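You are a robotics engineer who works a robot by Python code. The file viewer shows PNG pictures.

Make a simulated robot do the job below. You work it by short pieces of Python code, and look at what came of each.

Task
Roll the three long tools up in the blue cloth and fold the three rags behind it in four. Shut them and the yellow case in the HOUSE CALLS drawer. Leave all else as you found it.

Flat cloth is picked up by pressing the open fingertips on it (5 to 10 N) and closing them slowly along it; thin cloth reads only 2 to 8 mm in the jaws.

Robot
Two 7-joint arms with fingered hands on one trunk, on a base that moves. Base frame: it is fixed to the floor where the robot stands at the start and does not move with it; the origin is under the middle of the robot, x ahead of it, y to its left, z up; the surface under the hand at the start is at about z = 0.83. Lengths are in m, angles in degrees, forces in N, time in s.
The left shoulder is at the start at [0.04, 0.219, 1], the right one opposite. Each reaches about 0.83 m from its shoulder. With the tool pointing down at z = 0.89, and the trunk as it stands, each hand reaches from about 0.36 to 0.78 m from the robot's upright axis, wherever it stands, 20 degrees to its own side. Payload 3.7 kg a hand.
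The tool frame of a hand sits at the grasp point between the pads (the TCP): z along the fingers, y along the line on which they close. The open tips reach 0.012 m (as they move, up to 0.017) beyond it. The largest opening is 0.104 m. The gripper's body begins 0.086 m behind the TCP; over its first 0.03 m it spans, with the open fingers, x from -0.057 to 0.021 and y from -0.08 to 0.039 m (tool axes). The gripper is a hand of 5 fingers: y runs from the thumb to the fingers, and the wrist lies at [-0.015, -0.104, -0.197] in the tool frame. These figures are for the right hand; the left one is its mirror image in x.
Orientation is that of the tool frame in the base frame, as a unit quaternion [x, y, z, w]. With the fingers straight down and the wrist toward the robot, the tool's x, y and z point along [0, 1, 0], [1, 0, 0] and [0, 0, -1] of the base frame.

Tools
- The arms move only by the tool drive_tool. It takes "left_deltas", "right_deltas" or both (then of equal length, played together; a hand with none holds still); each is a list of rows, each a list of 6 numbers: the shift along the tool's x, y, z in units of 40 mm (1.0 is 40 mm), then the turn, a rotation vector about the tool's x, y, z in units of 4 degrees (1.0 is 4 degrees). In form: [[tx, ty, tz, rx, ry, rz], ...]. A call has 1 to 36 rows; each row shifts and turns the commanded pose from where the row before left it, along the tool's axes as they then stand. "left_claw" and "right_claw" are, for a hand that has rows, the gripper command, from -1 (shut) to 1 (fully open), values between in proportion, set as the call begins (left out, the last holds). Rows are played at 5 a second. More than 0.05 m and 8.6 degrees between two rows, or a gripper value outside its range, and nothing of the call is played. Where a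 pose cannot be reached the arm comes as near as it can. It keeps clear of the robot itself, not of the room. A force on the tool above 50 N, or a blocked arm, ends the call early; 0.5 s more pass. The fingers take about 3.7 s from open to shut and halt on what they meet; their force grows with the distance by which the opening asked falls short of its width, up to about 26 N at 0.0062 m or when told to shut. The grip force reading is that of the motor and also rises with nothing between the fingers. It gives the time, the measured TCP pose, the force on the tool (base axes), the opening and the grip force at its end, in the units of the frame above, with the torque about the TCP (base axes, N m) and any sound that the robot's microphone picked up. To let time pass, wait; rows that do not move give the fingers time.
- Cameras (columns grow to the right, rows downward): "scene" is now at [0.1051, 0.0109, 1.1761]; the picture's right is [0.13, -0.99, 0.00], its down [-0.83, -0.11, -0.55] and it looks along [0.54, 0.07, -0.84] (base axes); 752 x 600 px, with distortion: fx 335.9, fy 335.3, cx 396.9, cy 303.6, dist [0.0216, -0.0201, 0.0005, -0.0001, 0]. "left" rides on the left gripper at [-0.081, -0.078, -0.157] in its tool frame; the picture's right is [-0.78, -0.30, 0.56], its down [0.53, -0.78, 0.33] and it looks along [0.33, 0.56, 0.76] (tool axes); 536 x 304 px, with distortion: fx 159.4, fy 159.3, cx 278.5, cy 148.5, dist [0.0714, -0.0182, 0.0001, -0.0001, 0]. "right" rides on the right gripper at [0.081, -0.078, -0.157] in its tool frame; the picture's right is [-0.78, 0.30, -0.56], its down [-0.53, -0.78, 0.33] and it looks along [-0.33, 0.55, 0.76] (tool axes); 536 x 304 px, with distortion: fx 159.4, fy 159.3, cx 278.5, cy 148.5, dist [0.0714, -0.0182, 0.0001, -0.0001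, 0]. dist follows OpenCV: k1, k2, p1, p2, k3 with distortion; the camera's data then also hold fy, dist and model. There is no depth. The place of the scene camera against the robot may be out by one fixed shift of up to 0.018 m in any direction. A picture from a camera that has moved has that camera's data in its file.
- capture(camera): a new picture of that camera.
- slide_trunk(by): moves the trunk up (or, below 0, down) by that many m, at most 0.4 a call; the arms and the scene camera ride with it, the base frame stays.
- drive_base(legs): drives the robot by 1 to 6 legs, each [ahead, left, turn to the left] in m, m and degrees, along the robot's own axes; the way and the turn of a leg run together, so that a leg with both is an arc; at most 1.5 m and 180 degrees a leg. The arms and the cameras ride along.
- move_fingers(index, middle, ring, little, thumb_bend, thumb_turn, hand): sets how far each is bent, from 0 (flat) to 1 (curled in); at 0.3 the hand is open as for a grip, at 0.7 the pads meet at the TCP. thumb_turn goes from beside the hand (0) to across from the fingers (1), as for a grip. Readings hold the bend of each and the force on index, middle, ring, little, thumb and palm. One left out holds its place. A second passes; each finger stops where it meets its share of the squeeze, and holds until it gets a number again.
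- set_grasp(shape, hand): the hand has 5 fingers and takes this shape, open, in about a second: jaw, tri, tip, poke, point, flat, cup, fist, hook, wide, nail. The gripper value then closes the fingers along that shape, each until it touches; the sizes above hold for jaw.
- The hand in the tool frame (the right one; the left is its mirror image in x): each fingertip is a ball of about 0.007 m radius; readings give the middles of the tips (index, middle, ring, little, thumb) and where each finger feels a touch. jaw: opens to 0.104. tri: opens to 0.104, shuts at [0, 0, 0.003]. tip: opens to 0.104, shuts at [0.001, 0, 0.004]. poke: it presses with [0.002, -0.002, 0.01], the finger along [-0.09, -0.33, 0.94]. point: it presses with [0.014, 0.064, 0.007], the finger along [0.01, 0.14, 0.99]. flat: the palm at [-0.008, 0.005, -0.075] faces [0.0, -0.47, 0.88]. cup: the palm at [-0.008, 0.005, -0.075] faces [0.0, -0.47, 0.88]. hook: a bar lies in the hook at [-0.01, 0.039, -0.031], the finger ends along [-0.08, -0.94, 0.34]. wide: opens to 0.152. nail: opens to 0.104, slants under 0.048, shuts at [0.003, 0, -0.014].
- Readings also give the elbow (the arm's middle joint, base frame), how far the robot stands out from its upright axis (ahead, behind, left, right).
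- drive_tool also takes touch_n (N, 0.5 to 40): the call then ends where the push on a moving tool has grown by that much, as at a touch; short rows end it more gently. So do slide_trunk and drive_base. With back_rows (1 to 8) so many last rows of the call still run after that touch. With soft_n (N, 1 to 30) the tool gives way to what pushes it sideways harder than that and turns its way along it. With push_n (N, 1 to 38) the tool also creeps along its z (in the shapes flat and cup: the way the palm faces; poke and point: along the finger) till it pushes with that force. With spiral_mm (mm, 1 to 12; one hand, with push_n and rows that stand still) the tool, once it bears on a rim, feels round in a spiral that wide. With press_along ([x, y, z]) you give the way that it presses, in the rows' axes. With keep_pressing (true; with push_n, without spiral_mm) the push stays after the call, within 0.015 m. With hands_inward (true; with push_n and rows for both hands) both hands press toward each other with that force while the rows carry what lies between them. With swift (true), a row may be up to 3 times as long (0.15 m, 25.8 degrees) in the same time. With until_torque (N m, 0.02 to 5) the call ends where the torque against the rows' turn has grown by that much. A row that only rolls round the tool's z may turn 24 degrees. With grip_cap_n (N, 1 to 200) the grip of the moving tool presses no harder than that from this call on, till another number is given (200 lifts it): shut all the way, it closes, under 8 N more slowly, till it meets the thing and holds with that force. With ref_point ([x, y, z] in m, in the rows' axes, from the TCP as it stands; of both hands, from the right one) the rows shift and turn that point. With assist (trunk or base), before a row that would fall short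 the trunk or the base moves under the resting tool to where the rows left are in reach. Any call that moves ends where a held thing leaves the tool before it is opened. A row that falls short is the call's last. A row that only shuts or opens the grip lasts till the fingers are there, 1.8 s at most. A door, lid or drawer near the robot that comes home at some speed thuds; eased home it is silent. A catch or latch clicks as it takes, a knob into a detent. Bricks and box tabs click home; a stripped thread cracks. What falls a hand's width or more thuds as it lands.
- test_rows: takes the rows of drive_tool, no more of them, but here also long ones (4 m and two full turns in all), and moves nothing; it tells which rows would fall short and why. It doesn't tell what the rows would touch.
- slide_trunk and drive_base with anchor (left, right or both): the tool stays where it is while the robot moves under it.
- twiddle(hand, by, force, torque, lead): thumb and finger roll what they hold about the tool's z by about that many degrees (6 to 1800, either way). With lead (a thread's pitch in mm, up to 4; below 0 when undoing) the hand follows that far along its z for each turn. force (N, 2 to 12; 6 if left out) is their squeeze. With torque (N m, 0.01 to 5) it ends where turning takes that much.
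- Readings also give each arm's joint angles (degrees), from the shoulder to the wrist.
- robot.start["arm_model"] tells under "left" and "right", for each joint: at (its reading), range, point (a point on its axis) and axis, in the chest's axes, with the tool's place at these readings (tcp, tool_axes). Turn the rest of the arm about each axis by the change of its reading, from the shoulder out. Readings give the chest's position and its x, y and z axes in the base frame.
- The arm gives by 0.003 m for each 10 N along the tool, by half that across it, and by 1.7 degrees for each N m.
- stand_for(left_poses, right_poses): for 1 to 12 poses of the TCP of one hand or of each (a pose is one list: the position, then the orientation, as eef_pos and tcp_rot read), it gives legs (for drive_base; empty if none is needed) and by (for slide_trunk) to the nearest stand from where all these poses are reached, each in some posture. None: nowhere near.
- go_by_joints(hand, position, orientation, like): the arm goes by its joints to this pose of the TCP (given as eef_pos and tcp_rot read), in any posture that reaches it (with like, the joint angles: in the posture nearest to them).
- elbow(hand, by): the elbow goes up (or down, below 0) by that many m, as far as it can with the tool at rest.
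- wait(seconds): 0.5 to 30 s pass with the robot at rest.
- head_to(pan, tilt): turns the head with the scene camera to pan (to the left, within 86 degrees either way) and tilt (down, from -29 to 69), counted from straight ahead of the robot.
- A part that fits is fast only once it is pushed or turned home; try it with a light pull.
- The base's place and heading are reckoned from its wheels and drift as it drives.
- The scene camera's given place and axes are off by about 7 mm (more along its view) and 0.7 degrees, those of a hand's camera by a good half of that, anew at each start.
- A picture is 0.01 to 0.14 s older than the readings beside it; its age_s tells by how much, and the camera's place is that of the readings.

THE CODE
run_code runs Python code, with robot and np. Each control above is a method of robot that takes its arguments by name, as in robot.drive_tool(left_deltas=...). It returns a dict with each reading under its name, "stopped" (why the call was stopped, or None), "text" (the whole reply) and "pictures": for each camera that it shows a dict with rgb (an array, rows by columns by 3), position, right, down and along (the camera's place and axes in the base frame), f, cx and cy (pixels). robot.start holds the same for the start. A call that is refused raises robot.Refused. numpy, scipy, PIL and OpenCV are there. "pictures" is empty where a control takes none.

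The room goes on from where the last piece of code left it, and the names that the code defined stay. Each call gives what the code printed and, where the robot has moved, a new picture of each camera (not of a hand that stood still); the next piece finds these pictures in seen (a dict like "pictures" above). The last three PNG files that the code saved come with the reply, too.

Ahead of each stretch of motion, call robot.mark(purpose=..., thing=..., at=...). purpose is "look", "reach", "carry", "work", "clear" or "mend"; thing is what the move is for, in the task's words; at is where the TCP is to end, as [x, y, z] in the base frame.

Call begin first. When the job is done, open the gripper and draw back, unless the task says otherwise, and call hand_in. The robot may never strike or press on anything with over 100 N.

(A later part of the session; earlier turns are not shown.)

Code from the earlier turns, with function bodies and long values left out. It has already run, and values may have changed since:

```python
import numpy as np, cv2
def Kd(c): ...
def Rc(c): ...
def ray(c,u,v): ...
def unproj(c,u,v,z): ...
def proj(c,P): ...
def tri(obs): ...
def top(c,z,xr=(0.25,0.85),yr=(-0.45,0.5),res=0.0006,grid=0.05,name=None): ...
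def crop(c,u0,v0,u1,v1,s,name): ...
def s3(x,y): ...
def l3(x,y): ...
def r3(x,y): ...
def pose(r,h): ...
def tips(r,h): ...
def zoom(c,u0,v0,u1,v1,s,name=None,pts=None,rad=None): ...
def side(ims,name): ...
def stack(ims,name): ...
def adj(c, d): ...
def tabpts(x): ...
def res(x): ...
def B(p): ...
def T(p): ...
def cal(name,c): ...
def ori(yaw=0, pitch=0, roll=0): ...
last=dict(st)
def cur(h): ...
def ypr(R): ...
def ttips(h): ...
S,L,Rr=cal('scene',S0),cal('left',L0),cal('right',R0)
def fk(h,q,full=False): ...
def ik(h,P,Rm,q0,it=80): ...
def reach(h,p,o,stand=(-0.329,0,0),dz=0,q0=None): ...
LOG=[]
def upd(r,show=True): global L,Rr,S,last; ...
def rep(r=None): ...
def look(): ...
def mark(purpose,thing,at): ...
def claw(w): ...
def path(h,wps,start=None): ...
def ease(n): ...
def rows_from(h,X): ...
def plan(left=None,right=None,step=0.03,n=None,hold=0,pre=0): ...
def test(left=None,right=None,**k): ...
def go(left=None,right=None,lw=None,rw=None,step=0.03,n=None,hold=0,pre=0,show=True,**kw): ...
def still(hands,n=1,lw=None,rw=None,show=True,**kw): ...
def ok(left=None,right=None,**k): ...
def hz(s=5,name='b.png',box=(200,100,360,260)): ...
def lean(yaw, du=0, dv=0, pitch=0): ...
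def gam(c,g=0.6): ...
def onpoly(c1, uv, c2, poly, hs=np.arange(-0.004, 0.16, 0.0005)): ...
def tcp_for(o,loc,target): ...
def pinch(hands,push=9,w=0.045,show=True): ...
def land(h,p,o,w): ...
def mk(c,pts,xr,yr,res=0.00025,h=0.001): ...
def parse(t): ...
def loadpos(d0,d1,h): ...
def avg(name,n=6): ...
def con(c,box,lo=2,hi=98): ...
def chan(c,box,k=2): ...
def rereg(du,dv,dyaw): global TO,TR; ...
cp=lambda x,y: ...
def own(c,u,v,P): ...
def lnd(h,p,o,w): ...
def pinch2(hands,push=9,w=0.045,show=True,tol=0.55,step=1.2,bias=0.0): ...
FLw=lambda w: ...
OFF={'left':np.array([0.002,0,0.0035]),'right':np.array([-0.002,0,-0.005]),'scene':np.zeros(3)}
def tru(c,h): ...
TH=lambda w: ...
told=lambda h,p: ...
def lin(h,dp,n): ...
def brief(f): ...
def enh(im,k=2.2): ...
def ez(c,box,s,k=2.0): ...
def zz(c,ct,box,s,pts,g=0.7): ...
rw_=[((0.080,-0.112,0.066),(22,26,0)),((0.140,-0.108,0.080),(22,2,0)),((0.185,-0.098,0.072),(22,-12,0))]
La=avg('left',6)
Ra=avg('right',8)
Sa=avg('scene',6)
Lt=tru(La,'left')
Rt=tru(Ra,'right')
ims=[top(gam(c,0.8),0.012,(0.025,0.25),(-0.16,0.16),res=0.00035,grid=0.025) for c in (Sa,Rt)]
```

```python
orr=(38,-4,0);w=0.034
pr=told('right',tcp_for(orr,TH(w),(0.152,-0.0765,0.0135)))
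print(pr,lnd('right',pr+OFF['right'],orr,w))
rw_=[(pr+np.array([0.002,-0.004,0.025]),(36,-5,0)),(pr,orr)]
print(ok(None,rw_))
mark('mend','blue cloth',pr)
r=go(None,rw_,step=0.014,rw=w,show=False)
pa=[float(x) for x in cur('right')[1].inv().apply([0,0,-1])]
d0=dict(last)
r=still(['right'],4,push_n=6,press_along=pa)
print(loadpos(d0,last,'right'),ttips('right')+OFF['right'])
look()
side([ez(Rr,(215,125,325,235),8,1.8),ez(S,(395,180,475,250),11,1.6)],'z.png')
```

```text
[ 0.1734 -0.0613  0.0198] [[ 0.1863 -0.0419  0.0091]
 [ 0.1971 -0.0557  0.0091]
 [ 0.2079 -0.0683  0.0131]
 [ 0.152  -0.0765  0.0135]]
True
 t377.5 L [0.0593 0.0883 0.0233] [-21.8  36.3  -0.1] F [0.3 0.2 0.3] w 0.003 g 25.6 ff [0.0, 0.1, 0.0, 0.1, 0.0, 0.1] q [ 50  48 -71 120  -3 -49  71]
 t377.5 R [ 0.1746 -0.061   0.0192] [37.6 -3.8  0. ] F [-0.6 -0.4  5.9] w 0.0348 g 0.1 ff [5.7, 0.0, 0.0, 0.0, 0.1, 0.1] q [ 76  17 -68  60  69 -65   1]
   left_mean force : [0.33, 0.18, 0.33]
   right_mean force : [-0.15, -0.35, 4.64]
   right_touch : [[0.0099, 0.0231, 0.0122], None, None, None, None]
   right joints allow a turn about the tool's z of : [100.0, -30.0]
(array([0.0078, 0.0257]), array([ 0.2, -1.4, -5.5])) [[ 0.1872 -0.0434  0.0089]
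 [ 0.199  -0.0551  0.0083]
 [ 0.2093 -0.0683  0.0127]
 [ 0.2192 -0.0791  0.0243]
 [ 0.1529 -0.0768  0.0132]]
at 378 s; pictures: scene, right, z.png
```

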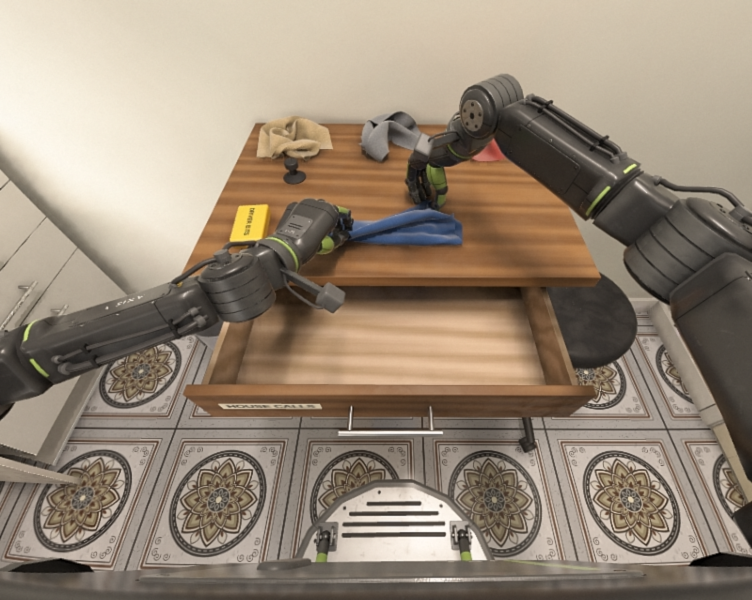

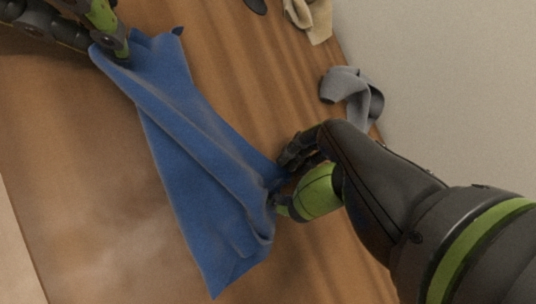

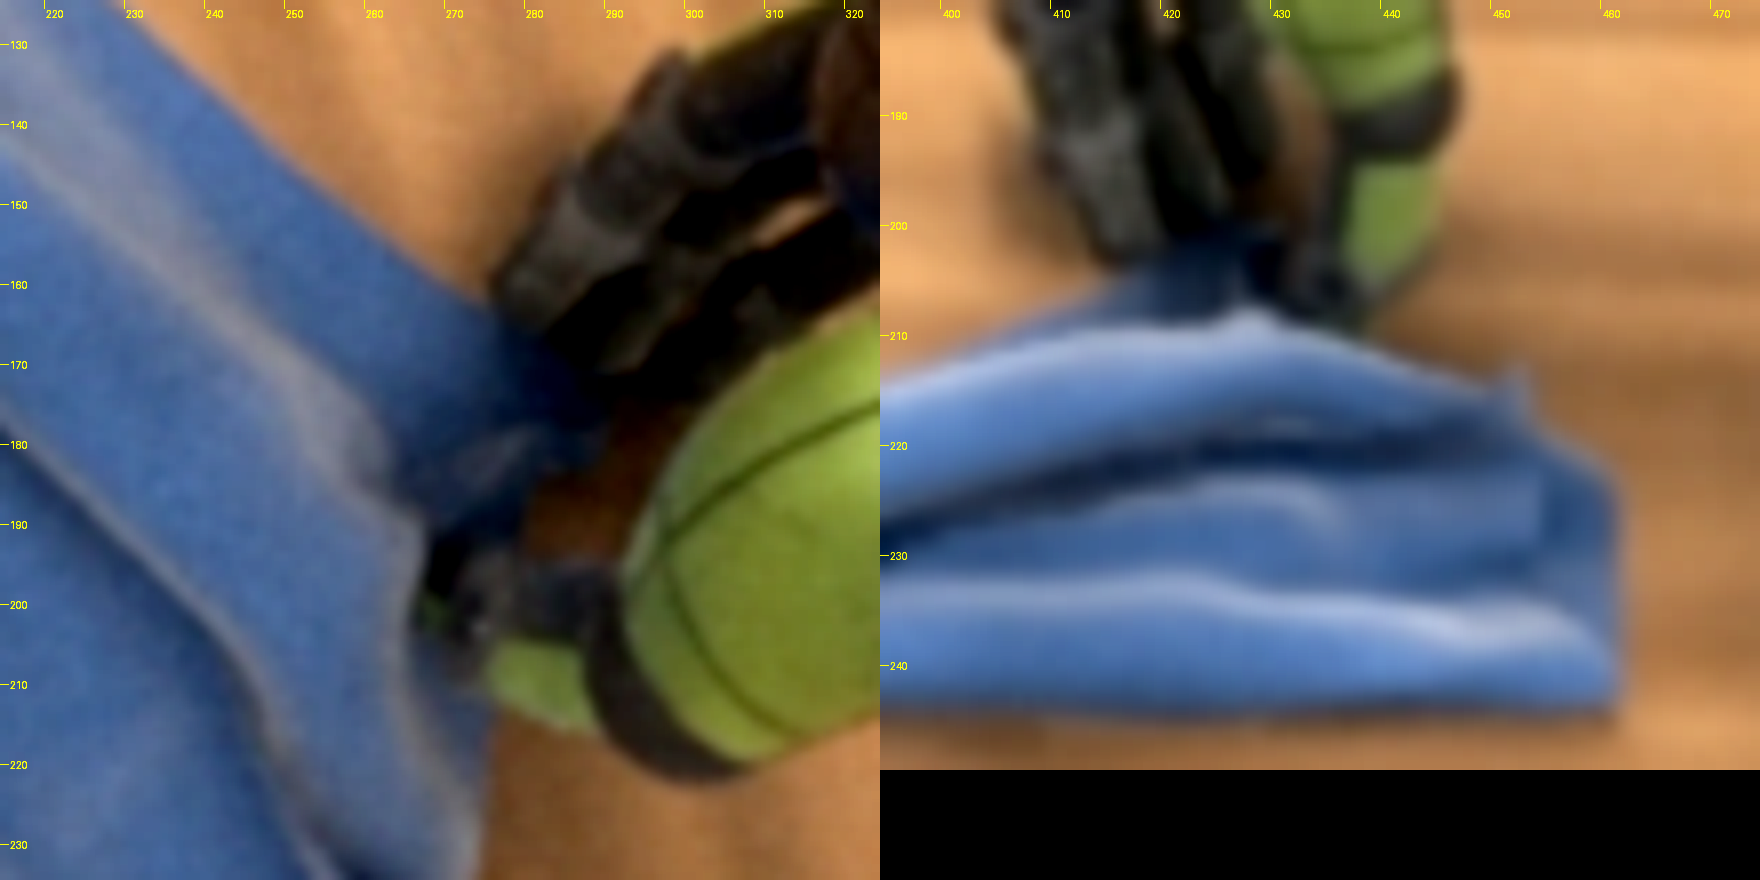

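```python
y0=cur('right')[1]
r=robot.drive_tool(right_deltas=[[0,0,0,0.45,0,0]]*2+[[0]*6]*2,push_n=8,press_along=pa);LOG.append(r);upd(r,False)
print(ypr(cur('right')[1]),loadpos(d0,last,'right'),ttips('right')+OFF['right'])
```

```text
[37.8 -6.9 -0. ] (array([0.0134, 0.0303]), array([-0.7, -3. , -7.7])) [[ 0.1883 -0.0417  0.0088]
 [ 0.1995 -0.0546  0.009 ]
 [ 0.2096 -0.0683  0.013 ]
 [ 0.2199 -0.0787  0.0245]
 [ 0.1532 -0.0769  0.0162]]
at 382 s; pictures: scene, right
```

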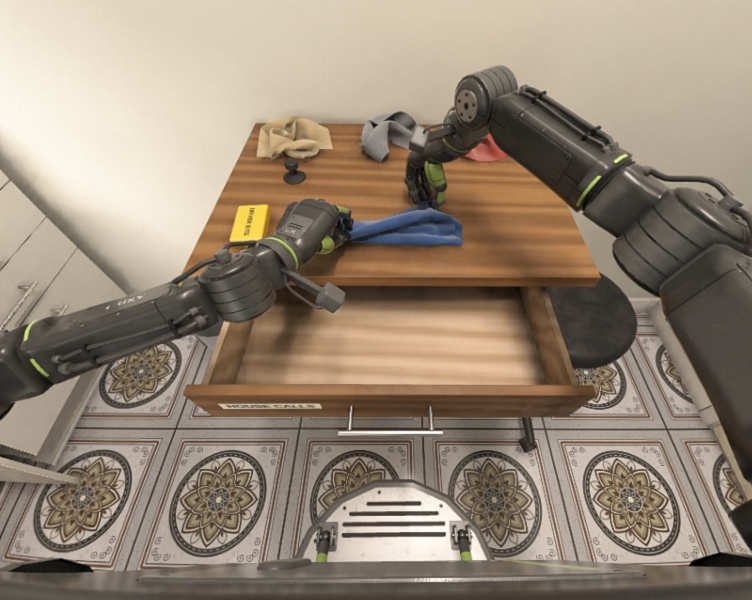

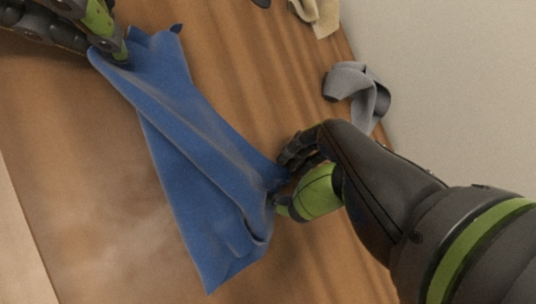

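```python
r=robot.drive_tool(right_deltas=[[0,0,0,-0.62,0,0]]*3+[[0]*6]*2,push_n=8,press_along=pa);LOG.append(r);upd(r,False)
print(ypr(cur('right')[1]),loadpos(d0,last,'right'),ttips('right')+OFF['right'])
look()
side([ez(Rr,(215,125,325,235),8,1.8),ez(S,(395,180,475,250),11,1.6)],'z.png')
```

```text
[37.8  0.4  0.1] (array([0.0062, 0.022 ]), array([-0.2,  0.7, -5.6])) [[ 0.187  -0.0435  0.0096]
 [ 0.1961 -0.0562  0.0089]
 [ 0.2035 -0.0725  0.0132]
 [ 0.2146 -0.0833  0.0245]
 [ 0.1593 -0.0718  0.0104]]
at 384 s; pictures: scene, right, z.png
```

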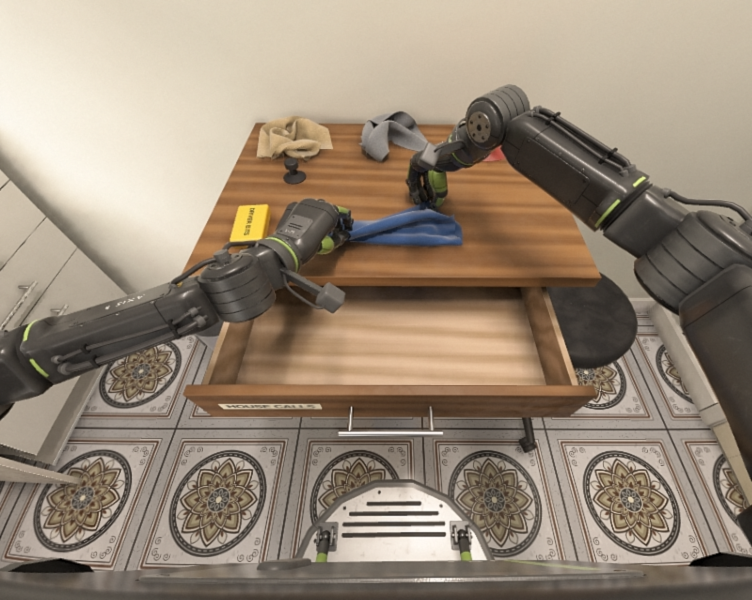

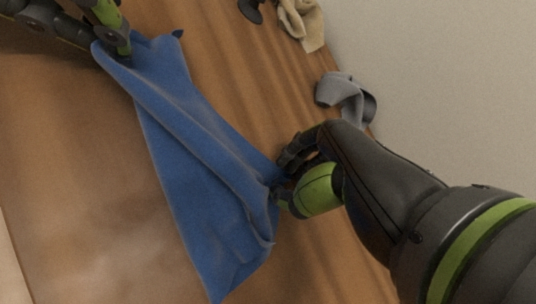

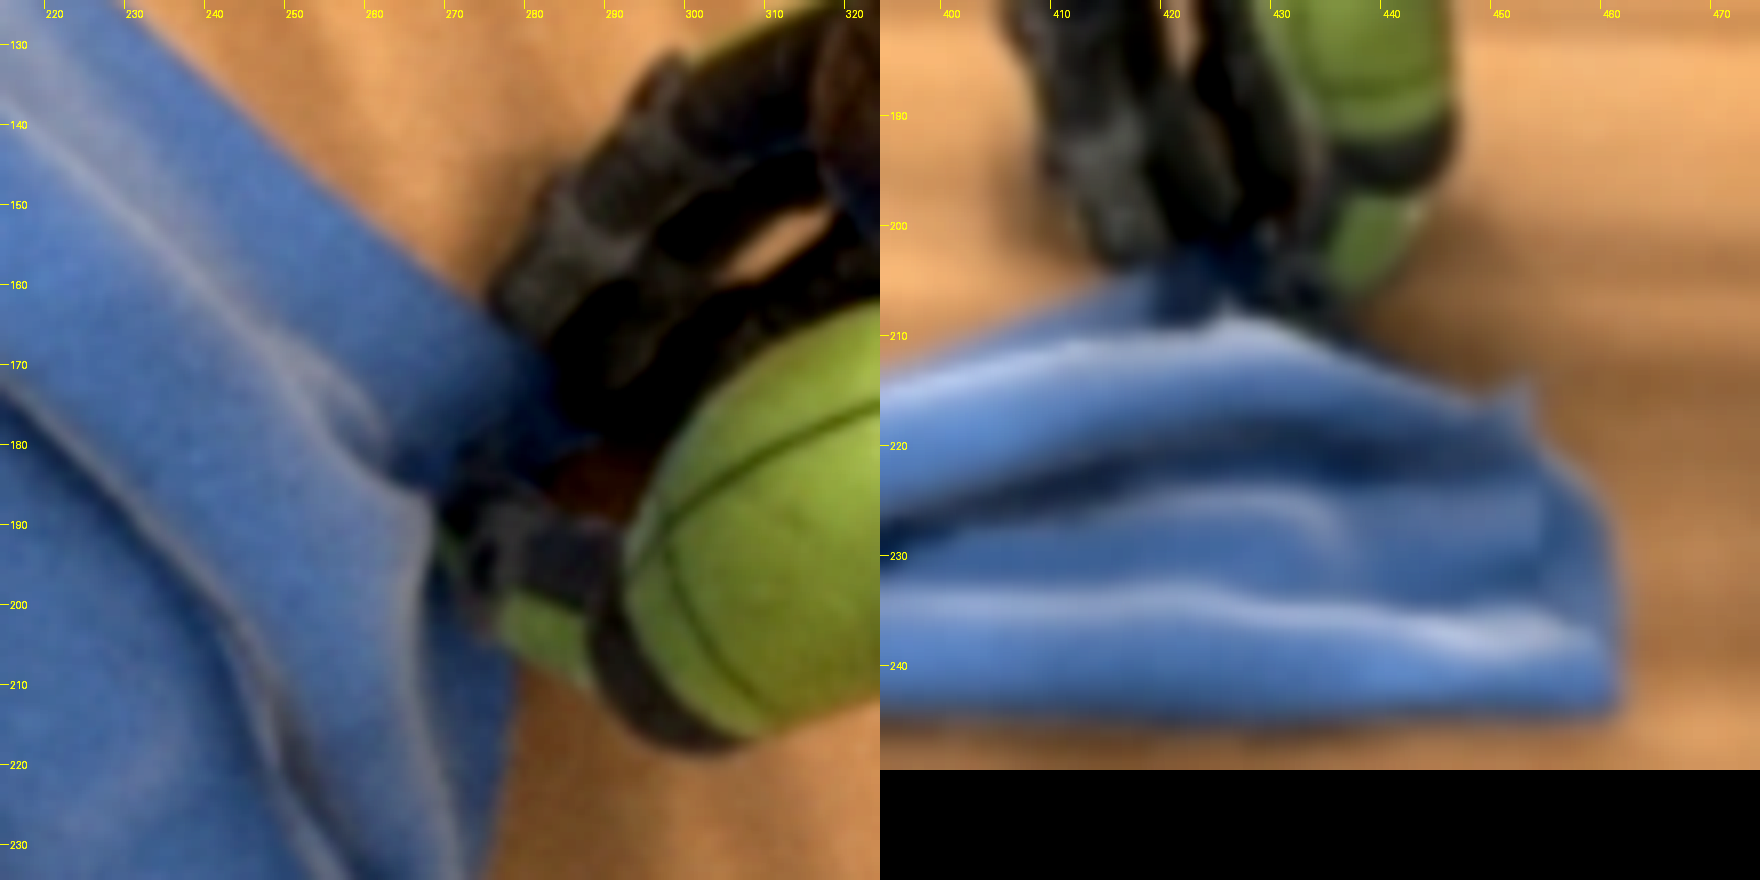

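```python
r=robot.drive_tool(right_deltas=[[0,0,0,-0.4,0,0]]+[[0]*6]*1,push_n=9,press_along=pa);LOG.append(r);upd(r,False)
print(ypr(cur('right')[1]),loadpos(d0,last,'right'),last['right_width'])
r=still(['right'],7,rw=0,push_n=9,press_along=pa)
print(np.array(last['right_fingertips']))
look()
side([ez(Rr,(215,125,325,235),8,1.8),ez(S,(395,180,475,250),11,1.6)],'z.png')
```

```text
[37.8  1.7 -0.1] (array([ 0.0041, -0.0212]), array([-0.3, -0. , -8.8])) 0.0259
 t387.0 L [0.0589 0.0879 0.0237] [-21.8  36.3  -0.1] F [0.3 0.4 0.4] w 0.003 g 25.7 ff [0.0, 0.0, 0.0, 0.0, 0.0, 0.0] q [ 50  48 -71 120  -3 -49  71]
 t387.0 R [ 0.1742 -0.06    0.017 ] [37.7  2.1  0.1] F [-2.6  0.1 10.1] w 0.0057 g 26.4 ff [7.8, 0.0, 0.0, 0.0, 0.0, 0.0] q [ 73  21 -66  66  66 -60   3]
   left_mean force : [0.2, 0.3, 0.25]
   right_mean force : [-0.12, -1.27, 8.36]
   right_touch : [[0.0095, 0.0102, 0.011], None, None, None, None]
   right joints allow a turn about the tool's z of : [110.0, -40.0]
[[ 0.0056  0.0091  0.0027]
 [-0.0106  0.0078  0.0029]
 [-0.028   0.0047 -0.0005]
 [-0.0429  0.0072 -0.012 ]
 [-0.0008  0.002  -0.0023]]
at 387 s; pictures: scene, right, z.png
```

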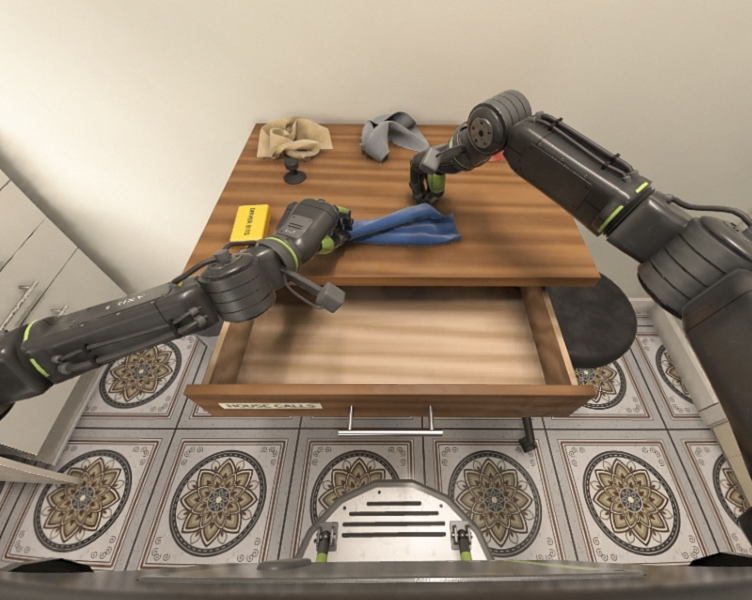

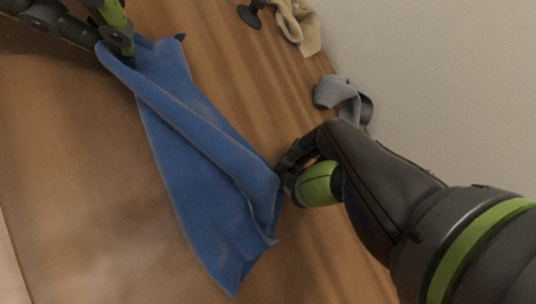

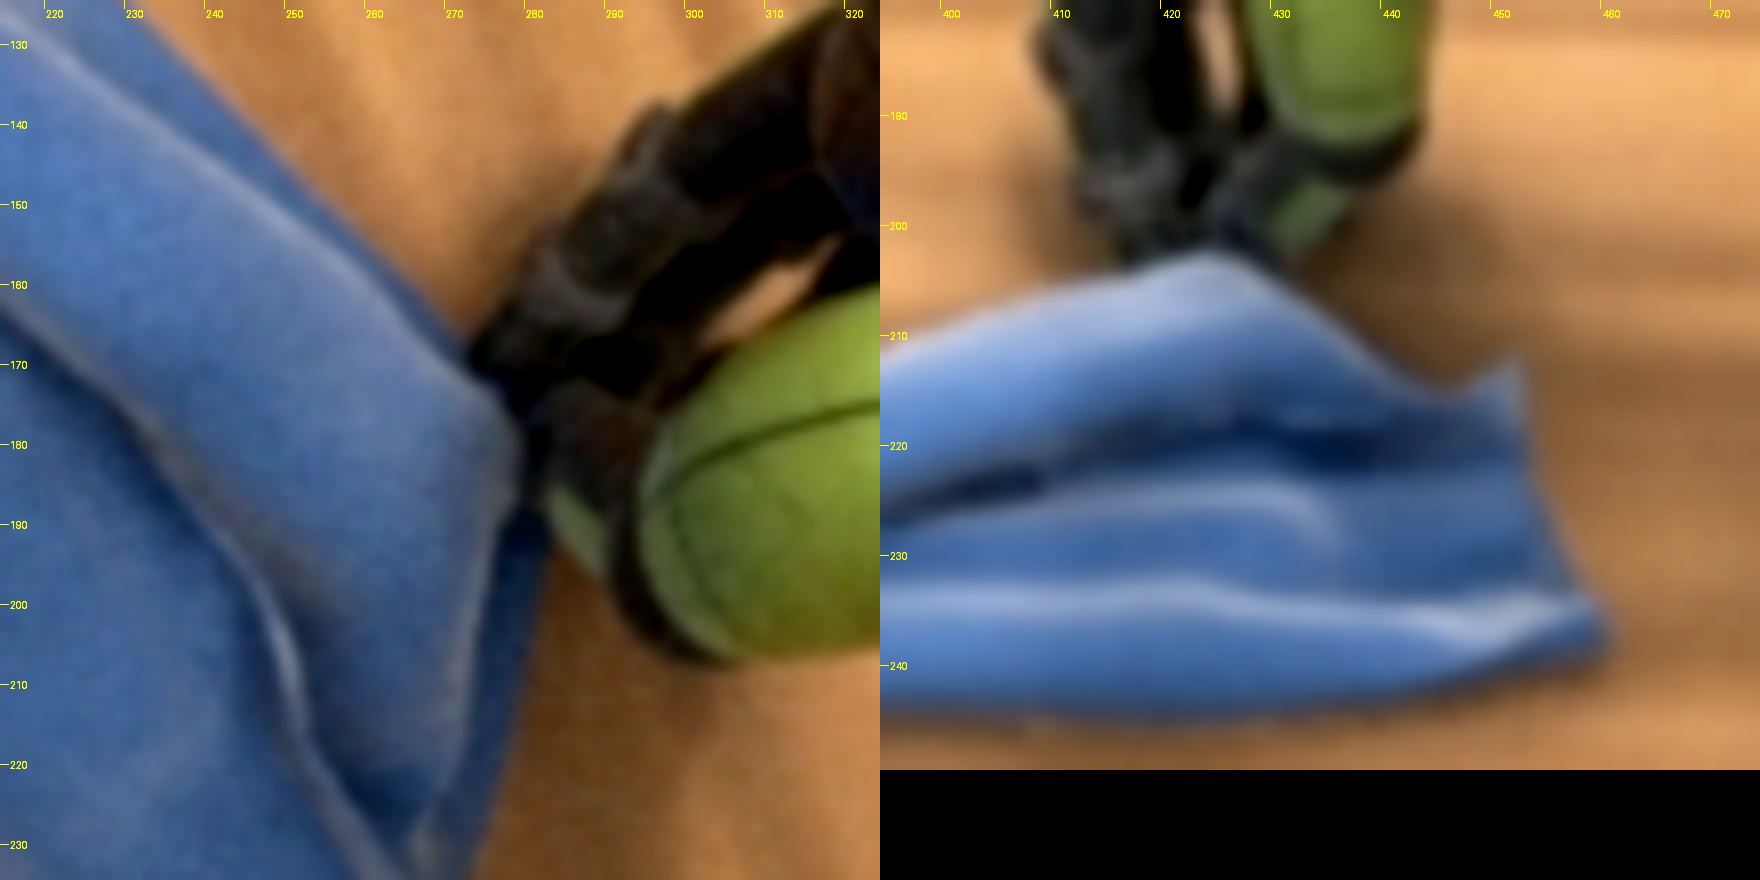

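```python
lw_=[((0.075,0.087,0.044),(-22,30,0)),((0.102,0.086,0.064),(-24,20,0))]
rw_=[((0.170,-0.066,0.048),(36,2,0)),((0.140,-0.094,0.086),(28,8,0))]
print(ok(lw_,rw_))
mark('mend','blue cloth',rw_[-1][0])
r=go(lw_,rw_,step=0.012)
look();Lt=tru(L,'left');Rt=tru(Rr,'right')
zoom(S,290,160,510,280,5,name='zs.png')
side([enh(zoom(gam(L,0.8),235,10,465,265,4),1.3),enh(zoom(gam(Rr,0.8),95,10,325,265,4),1.3)],'z.png')
```

```text
True
 t390.3 L [0.1026 0.0859 0.0636] [-24.2  20.   -0.2] F [0.2 0.2 0.4] w 0.003 g 26.0 ff [0.0, 0.1, 0.0, 0.0, 0.1, 0.0] q [ 72  42 -75 108  38 -54  51]
 t390.3 R [ 0.1404 -0.0955  0.0793] [27.9  7.1  0. ] F [ 0.3 -0.   0.2] w 0.0046 g 25.8 ff [0.0, 0.0, 0.0, 0.1, 0.0, 0.0] q [ 73  32 -64  88  58 -66  24]
   left joints allow a turn about the tool's z of : [190.0, -140.0]
   right joints allow a turn about the tool's z of : [130.0, -90.0]
at 390 s; pictures: scene, right, left, zs.png, z.png
```

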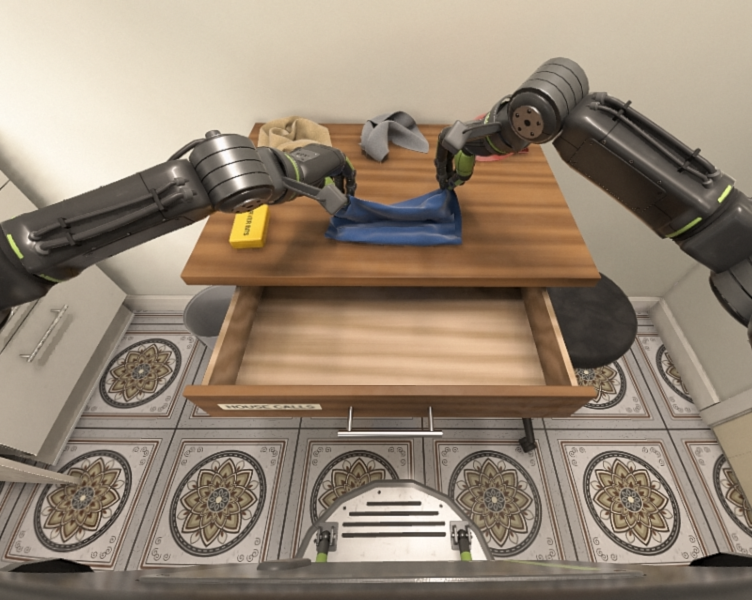

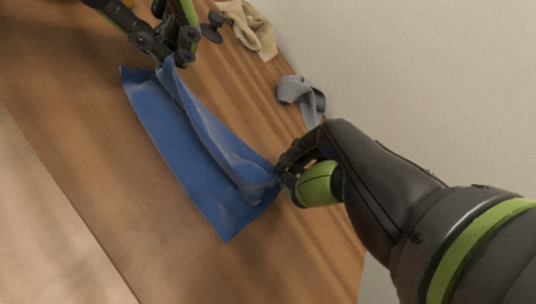

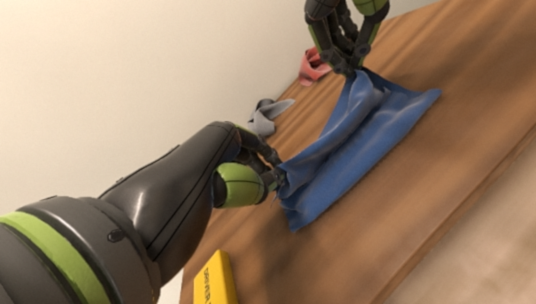

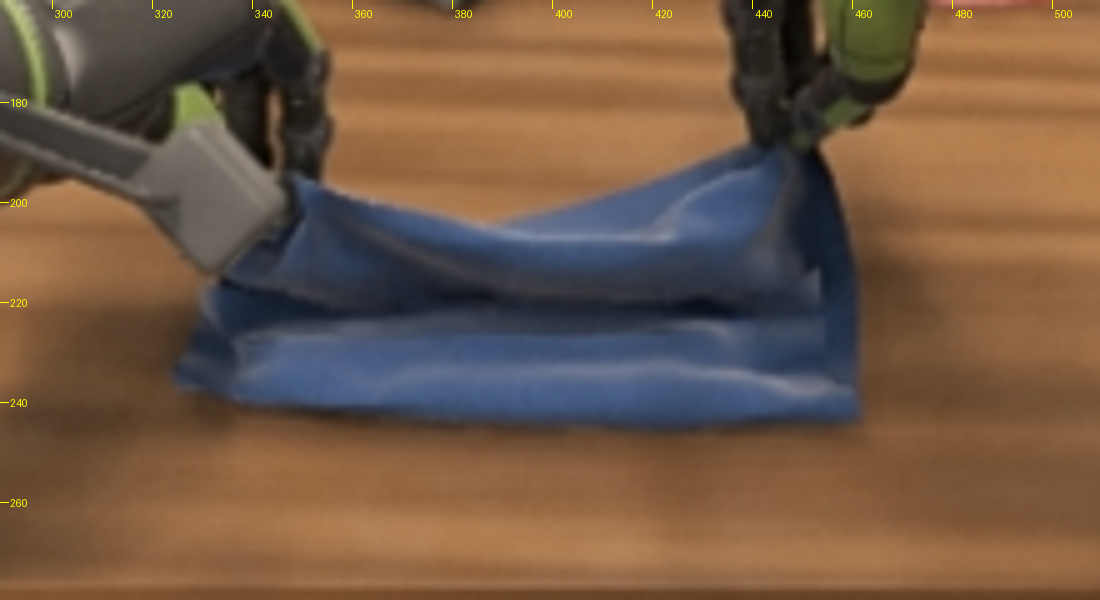

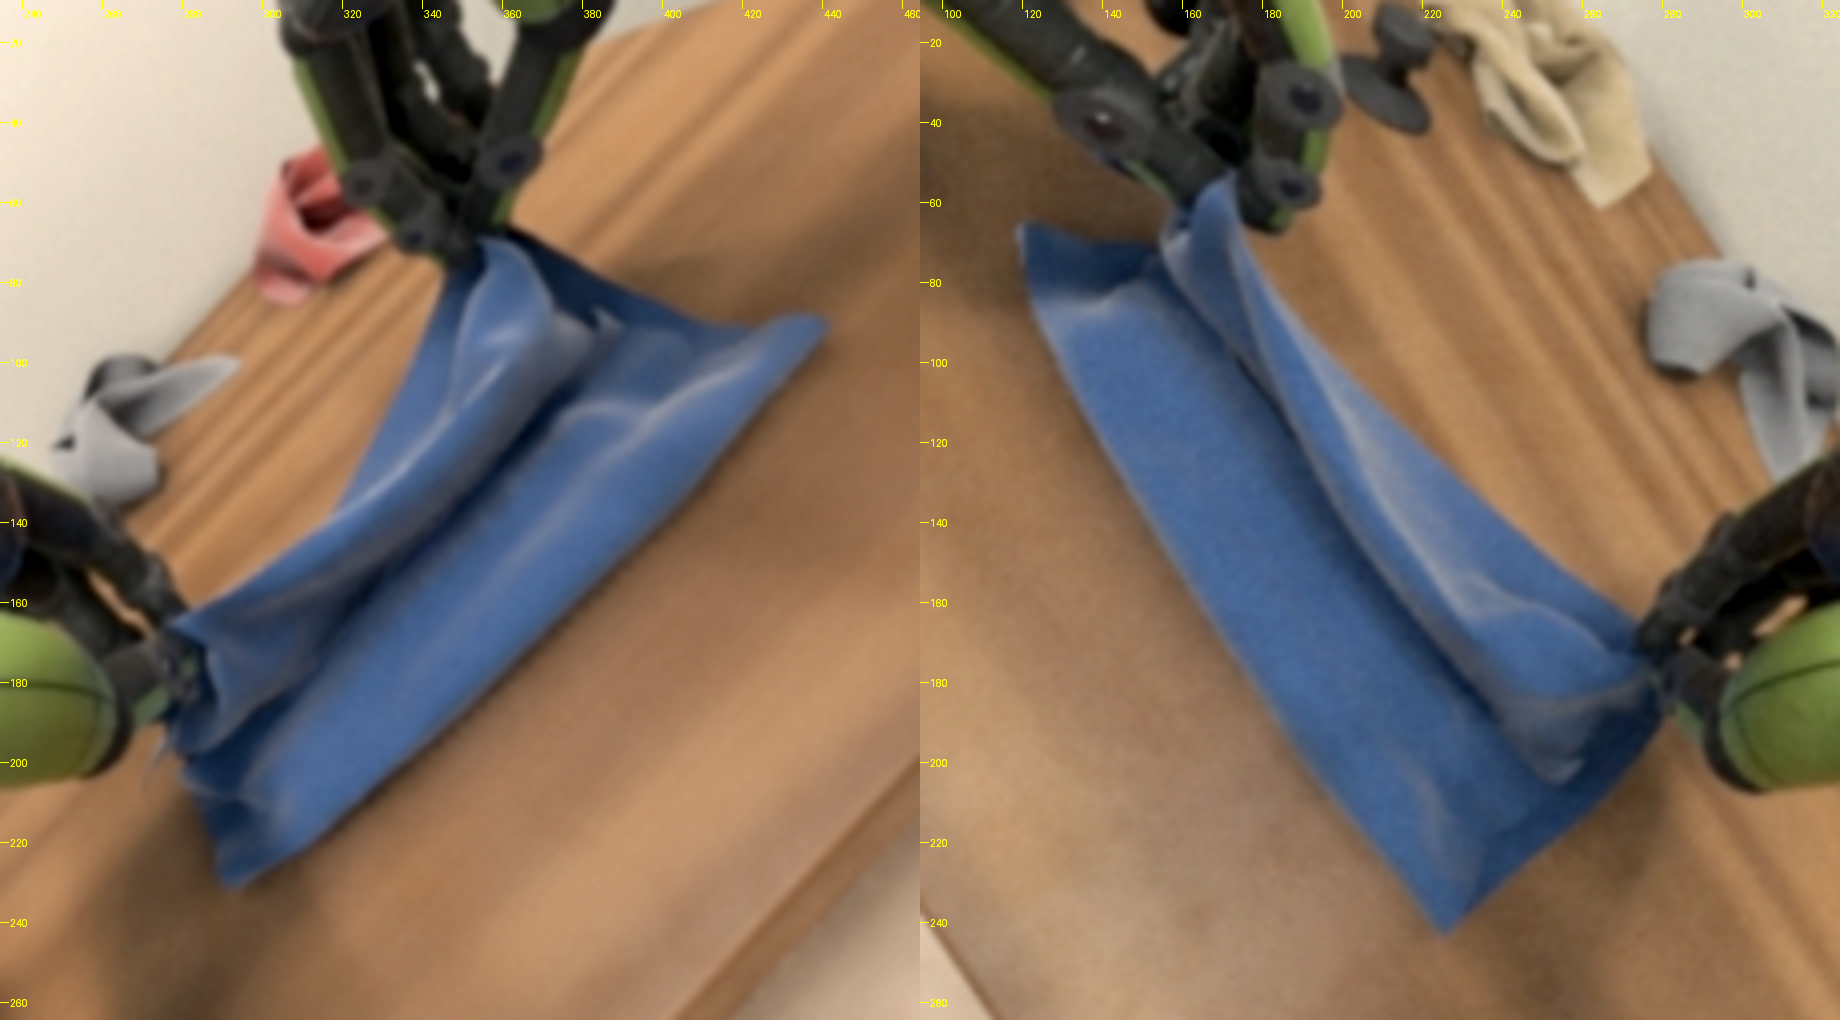

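```python
lw_=[((0.100,0.100,0.070),(-20,20,0))]
rw_=[((0.098,-0.112,0.086),(20,16,0))]
print(ok(lw_,rw_))
mark('work','blue cloth',rw_[-1][0])
r=go(lw_,rw_,n=8)
look();Lt=tru(L,'left');Rt=tru(Rr,'right')
zoom(S,290,160,510,280,5,name='zs.png')
side([enh(zoom(gam(L,0.8),235,10,465,265,4),1.3),enh(zoom(gam(Rr,0.8),95,10,325,265,4),1.3)],'z.png')
```

```text
True
 t392.5 L [0.1002 0.0991 0.0701] [-20.1  20.2   0.1] F [ 0.  -3.1  0.1] w 0.0024 g 26.0 ff [0.1, 0.1, 0.0, 0.0, 0.0, 0.1] q [ 72  44 -74 110  35 -58  54]
 t392.5 R [ 0.0979 -0.1103  0.0858] [20.1 16.3 -0.2] F [0.2 3.3 0.1] w 0.0016 g 26.0 ff [0.0, 0.0, 0.1, 0.0, 0.0, 0.1] q [ 67  42 -63 109  42 -66  44]
   left joints allow a turn about the tool's z of : [200.0, -130.0]
   right joints allow a turn about the tool's z of : [140.0, -190.0]
at 393 s; pictures: scene, right, left, zs.png, z.png
```

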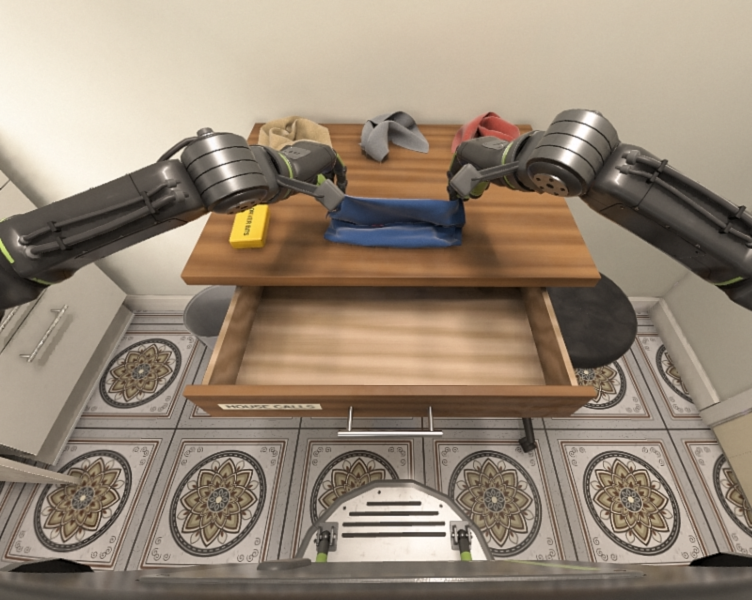

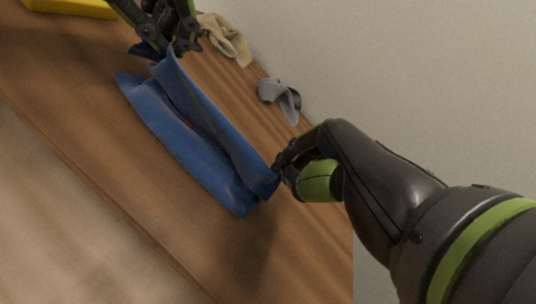

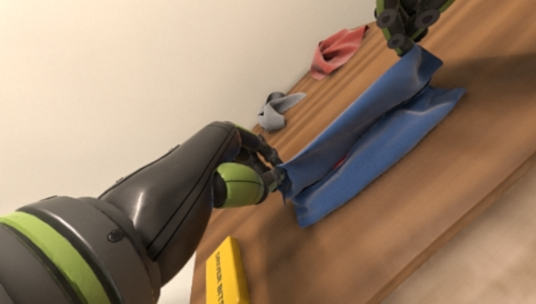

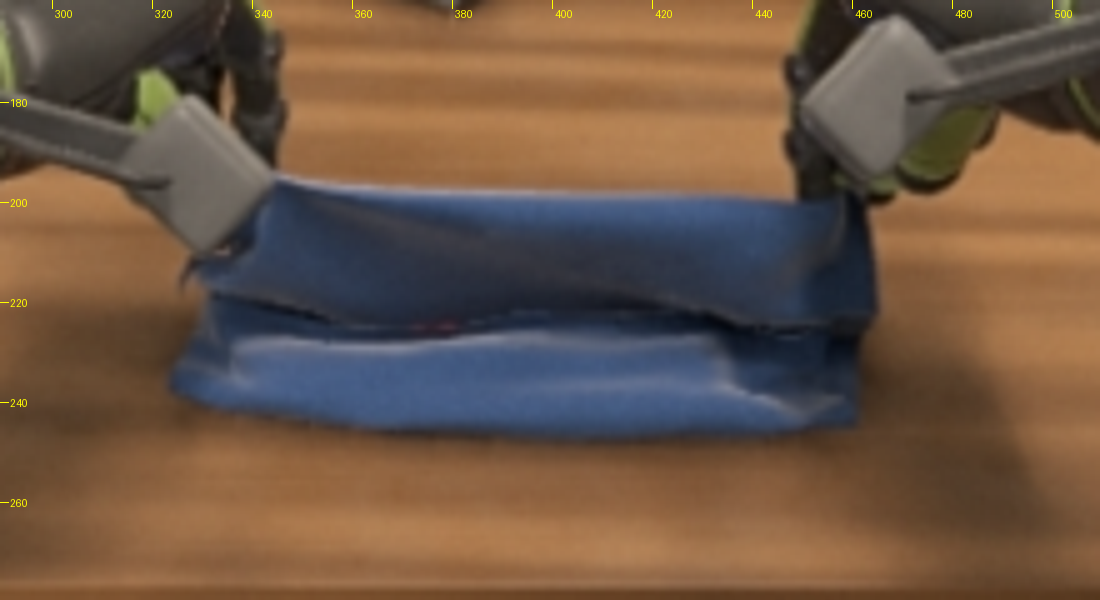

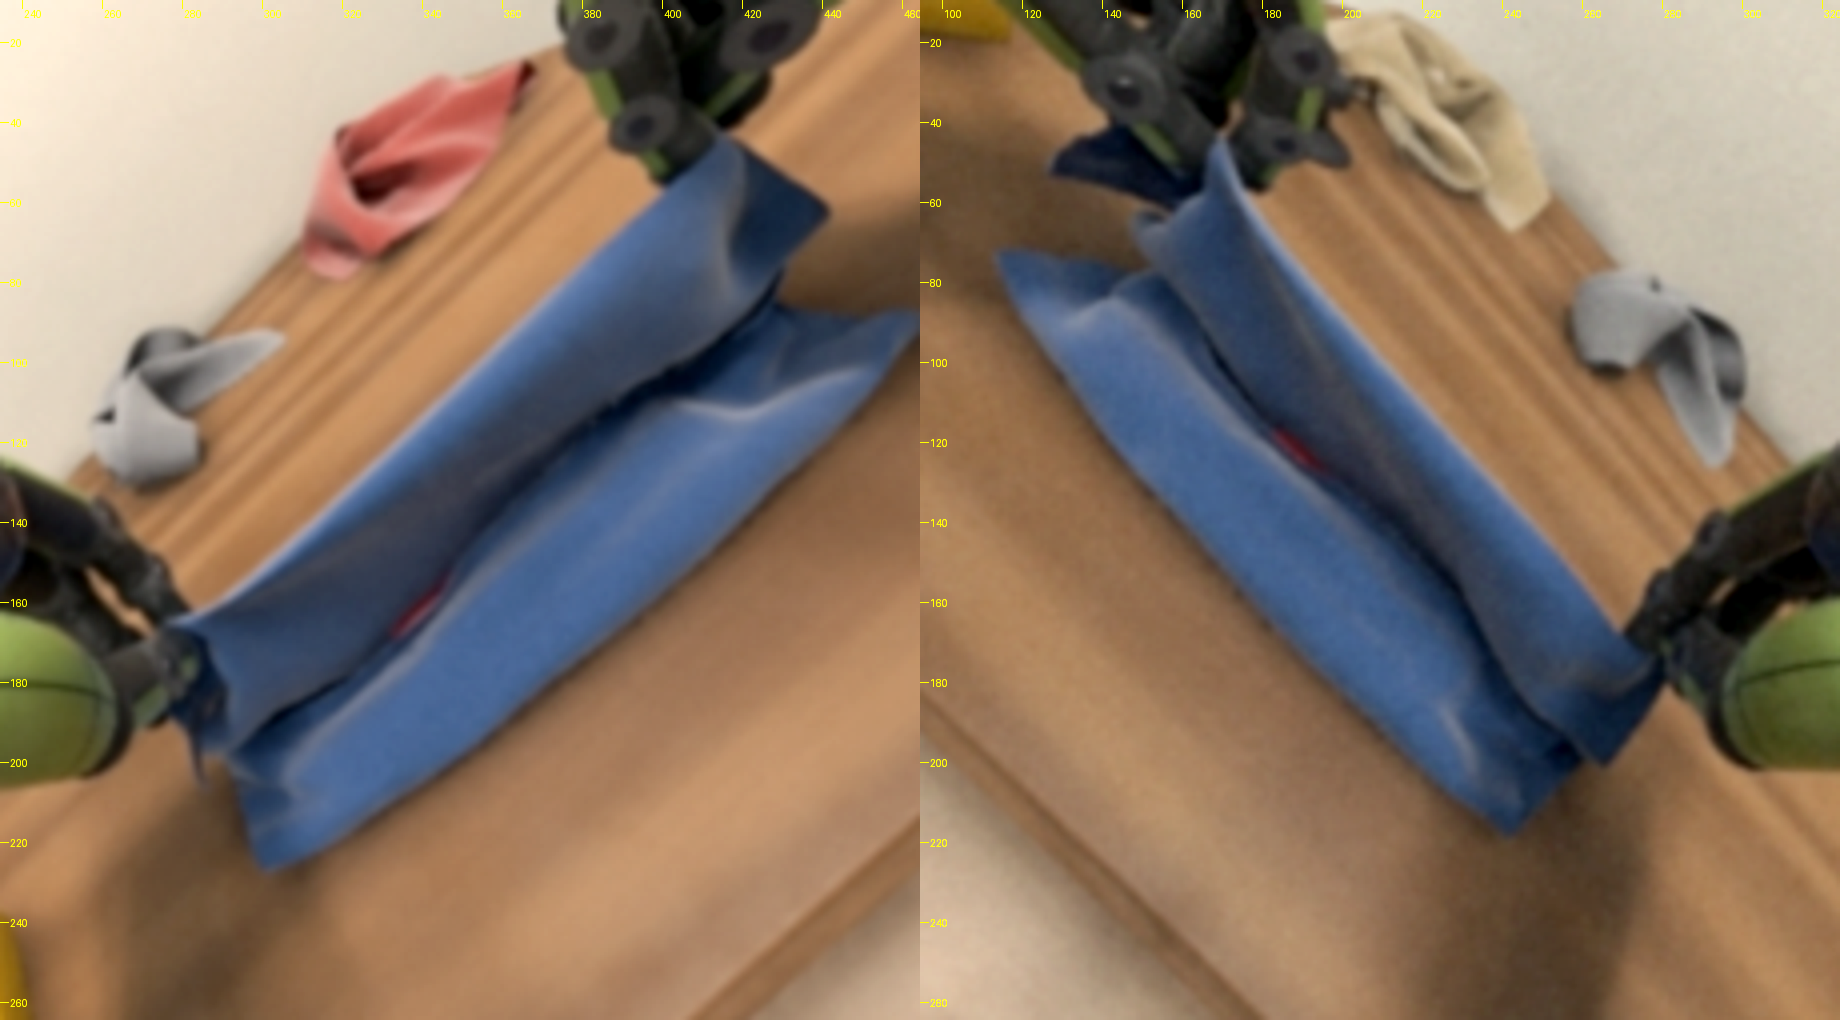

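```python
lw_=[((0.082,0.096,0.062),(-20,24,0)),((0.062,0.096,0.044),(-19,30,0)),((0.050,0.096,0.024),(-18,34,0))]
rw_=[((0.074,-0.107,0.078),(20,22,0)),((0.048,-0.106,0.056),(19,30,0)),((0.034,-0.105,0.032),(18,34,0))]
print(ok(lw_,rw_))
mark('work','blue cloth',rw_[-1][0])
r=go(lw_,rw_,step=0.010)
look();Lt=tru(L,'left');Rt=tru(Rr,'right')
zoom(S,290,170,510,290,5,name='zs.png')
side([enh(zoom(gam(L,0.8),235,10,465,265,4),1.3),enh(zoom(gam(Rr,0.8),95,10,325,265,4),1.3)],'z.png')
```

```text
True
STOPPED: stopped in row 3 (right hand): the held thing left the tool; the commanded pose is now the measured one
 t393.7 L [0.0924 0.0976 0.0669] [-20.   21.6   0.1] F [0.3 0.1 0.3] w 0.0024 g 25.8 ff [0.1, 0.0, 0.0, 0.0, 0.0, 0.0] q [ 70  44 -74 113  32 -58  57]
 t393.7 R [ 0.0865 -0.11    0.0832] [20.  18.6  0.1] F [0.1 0.  0.4] w 0.0 g 23.5 ff [0.1, 0.1, 0.0, 0.1, 0.0, 0.0] q [ 65  43 -62 113  38 -65  47]
   left joints allow a turn about the tool's z of : [200.0, -130.0]
   right joints allow a turn about the tool's z of : [130.0, -200.0]
   stopped in row 3 (right hand) : the held thing left the tool; the commanded pose is now the measured one
at 394 s; pictures: scene, right, left, zs.png, z.png
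```

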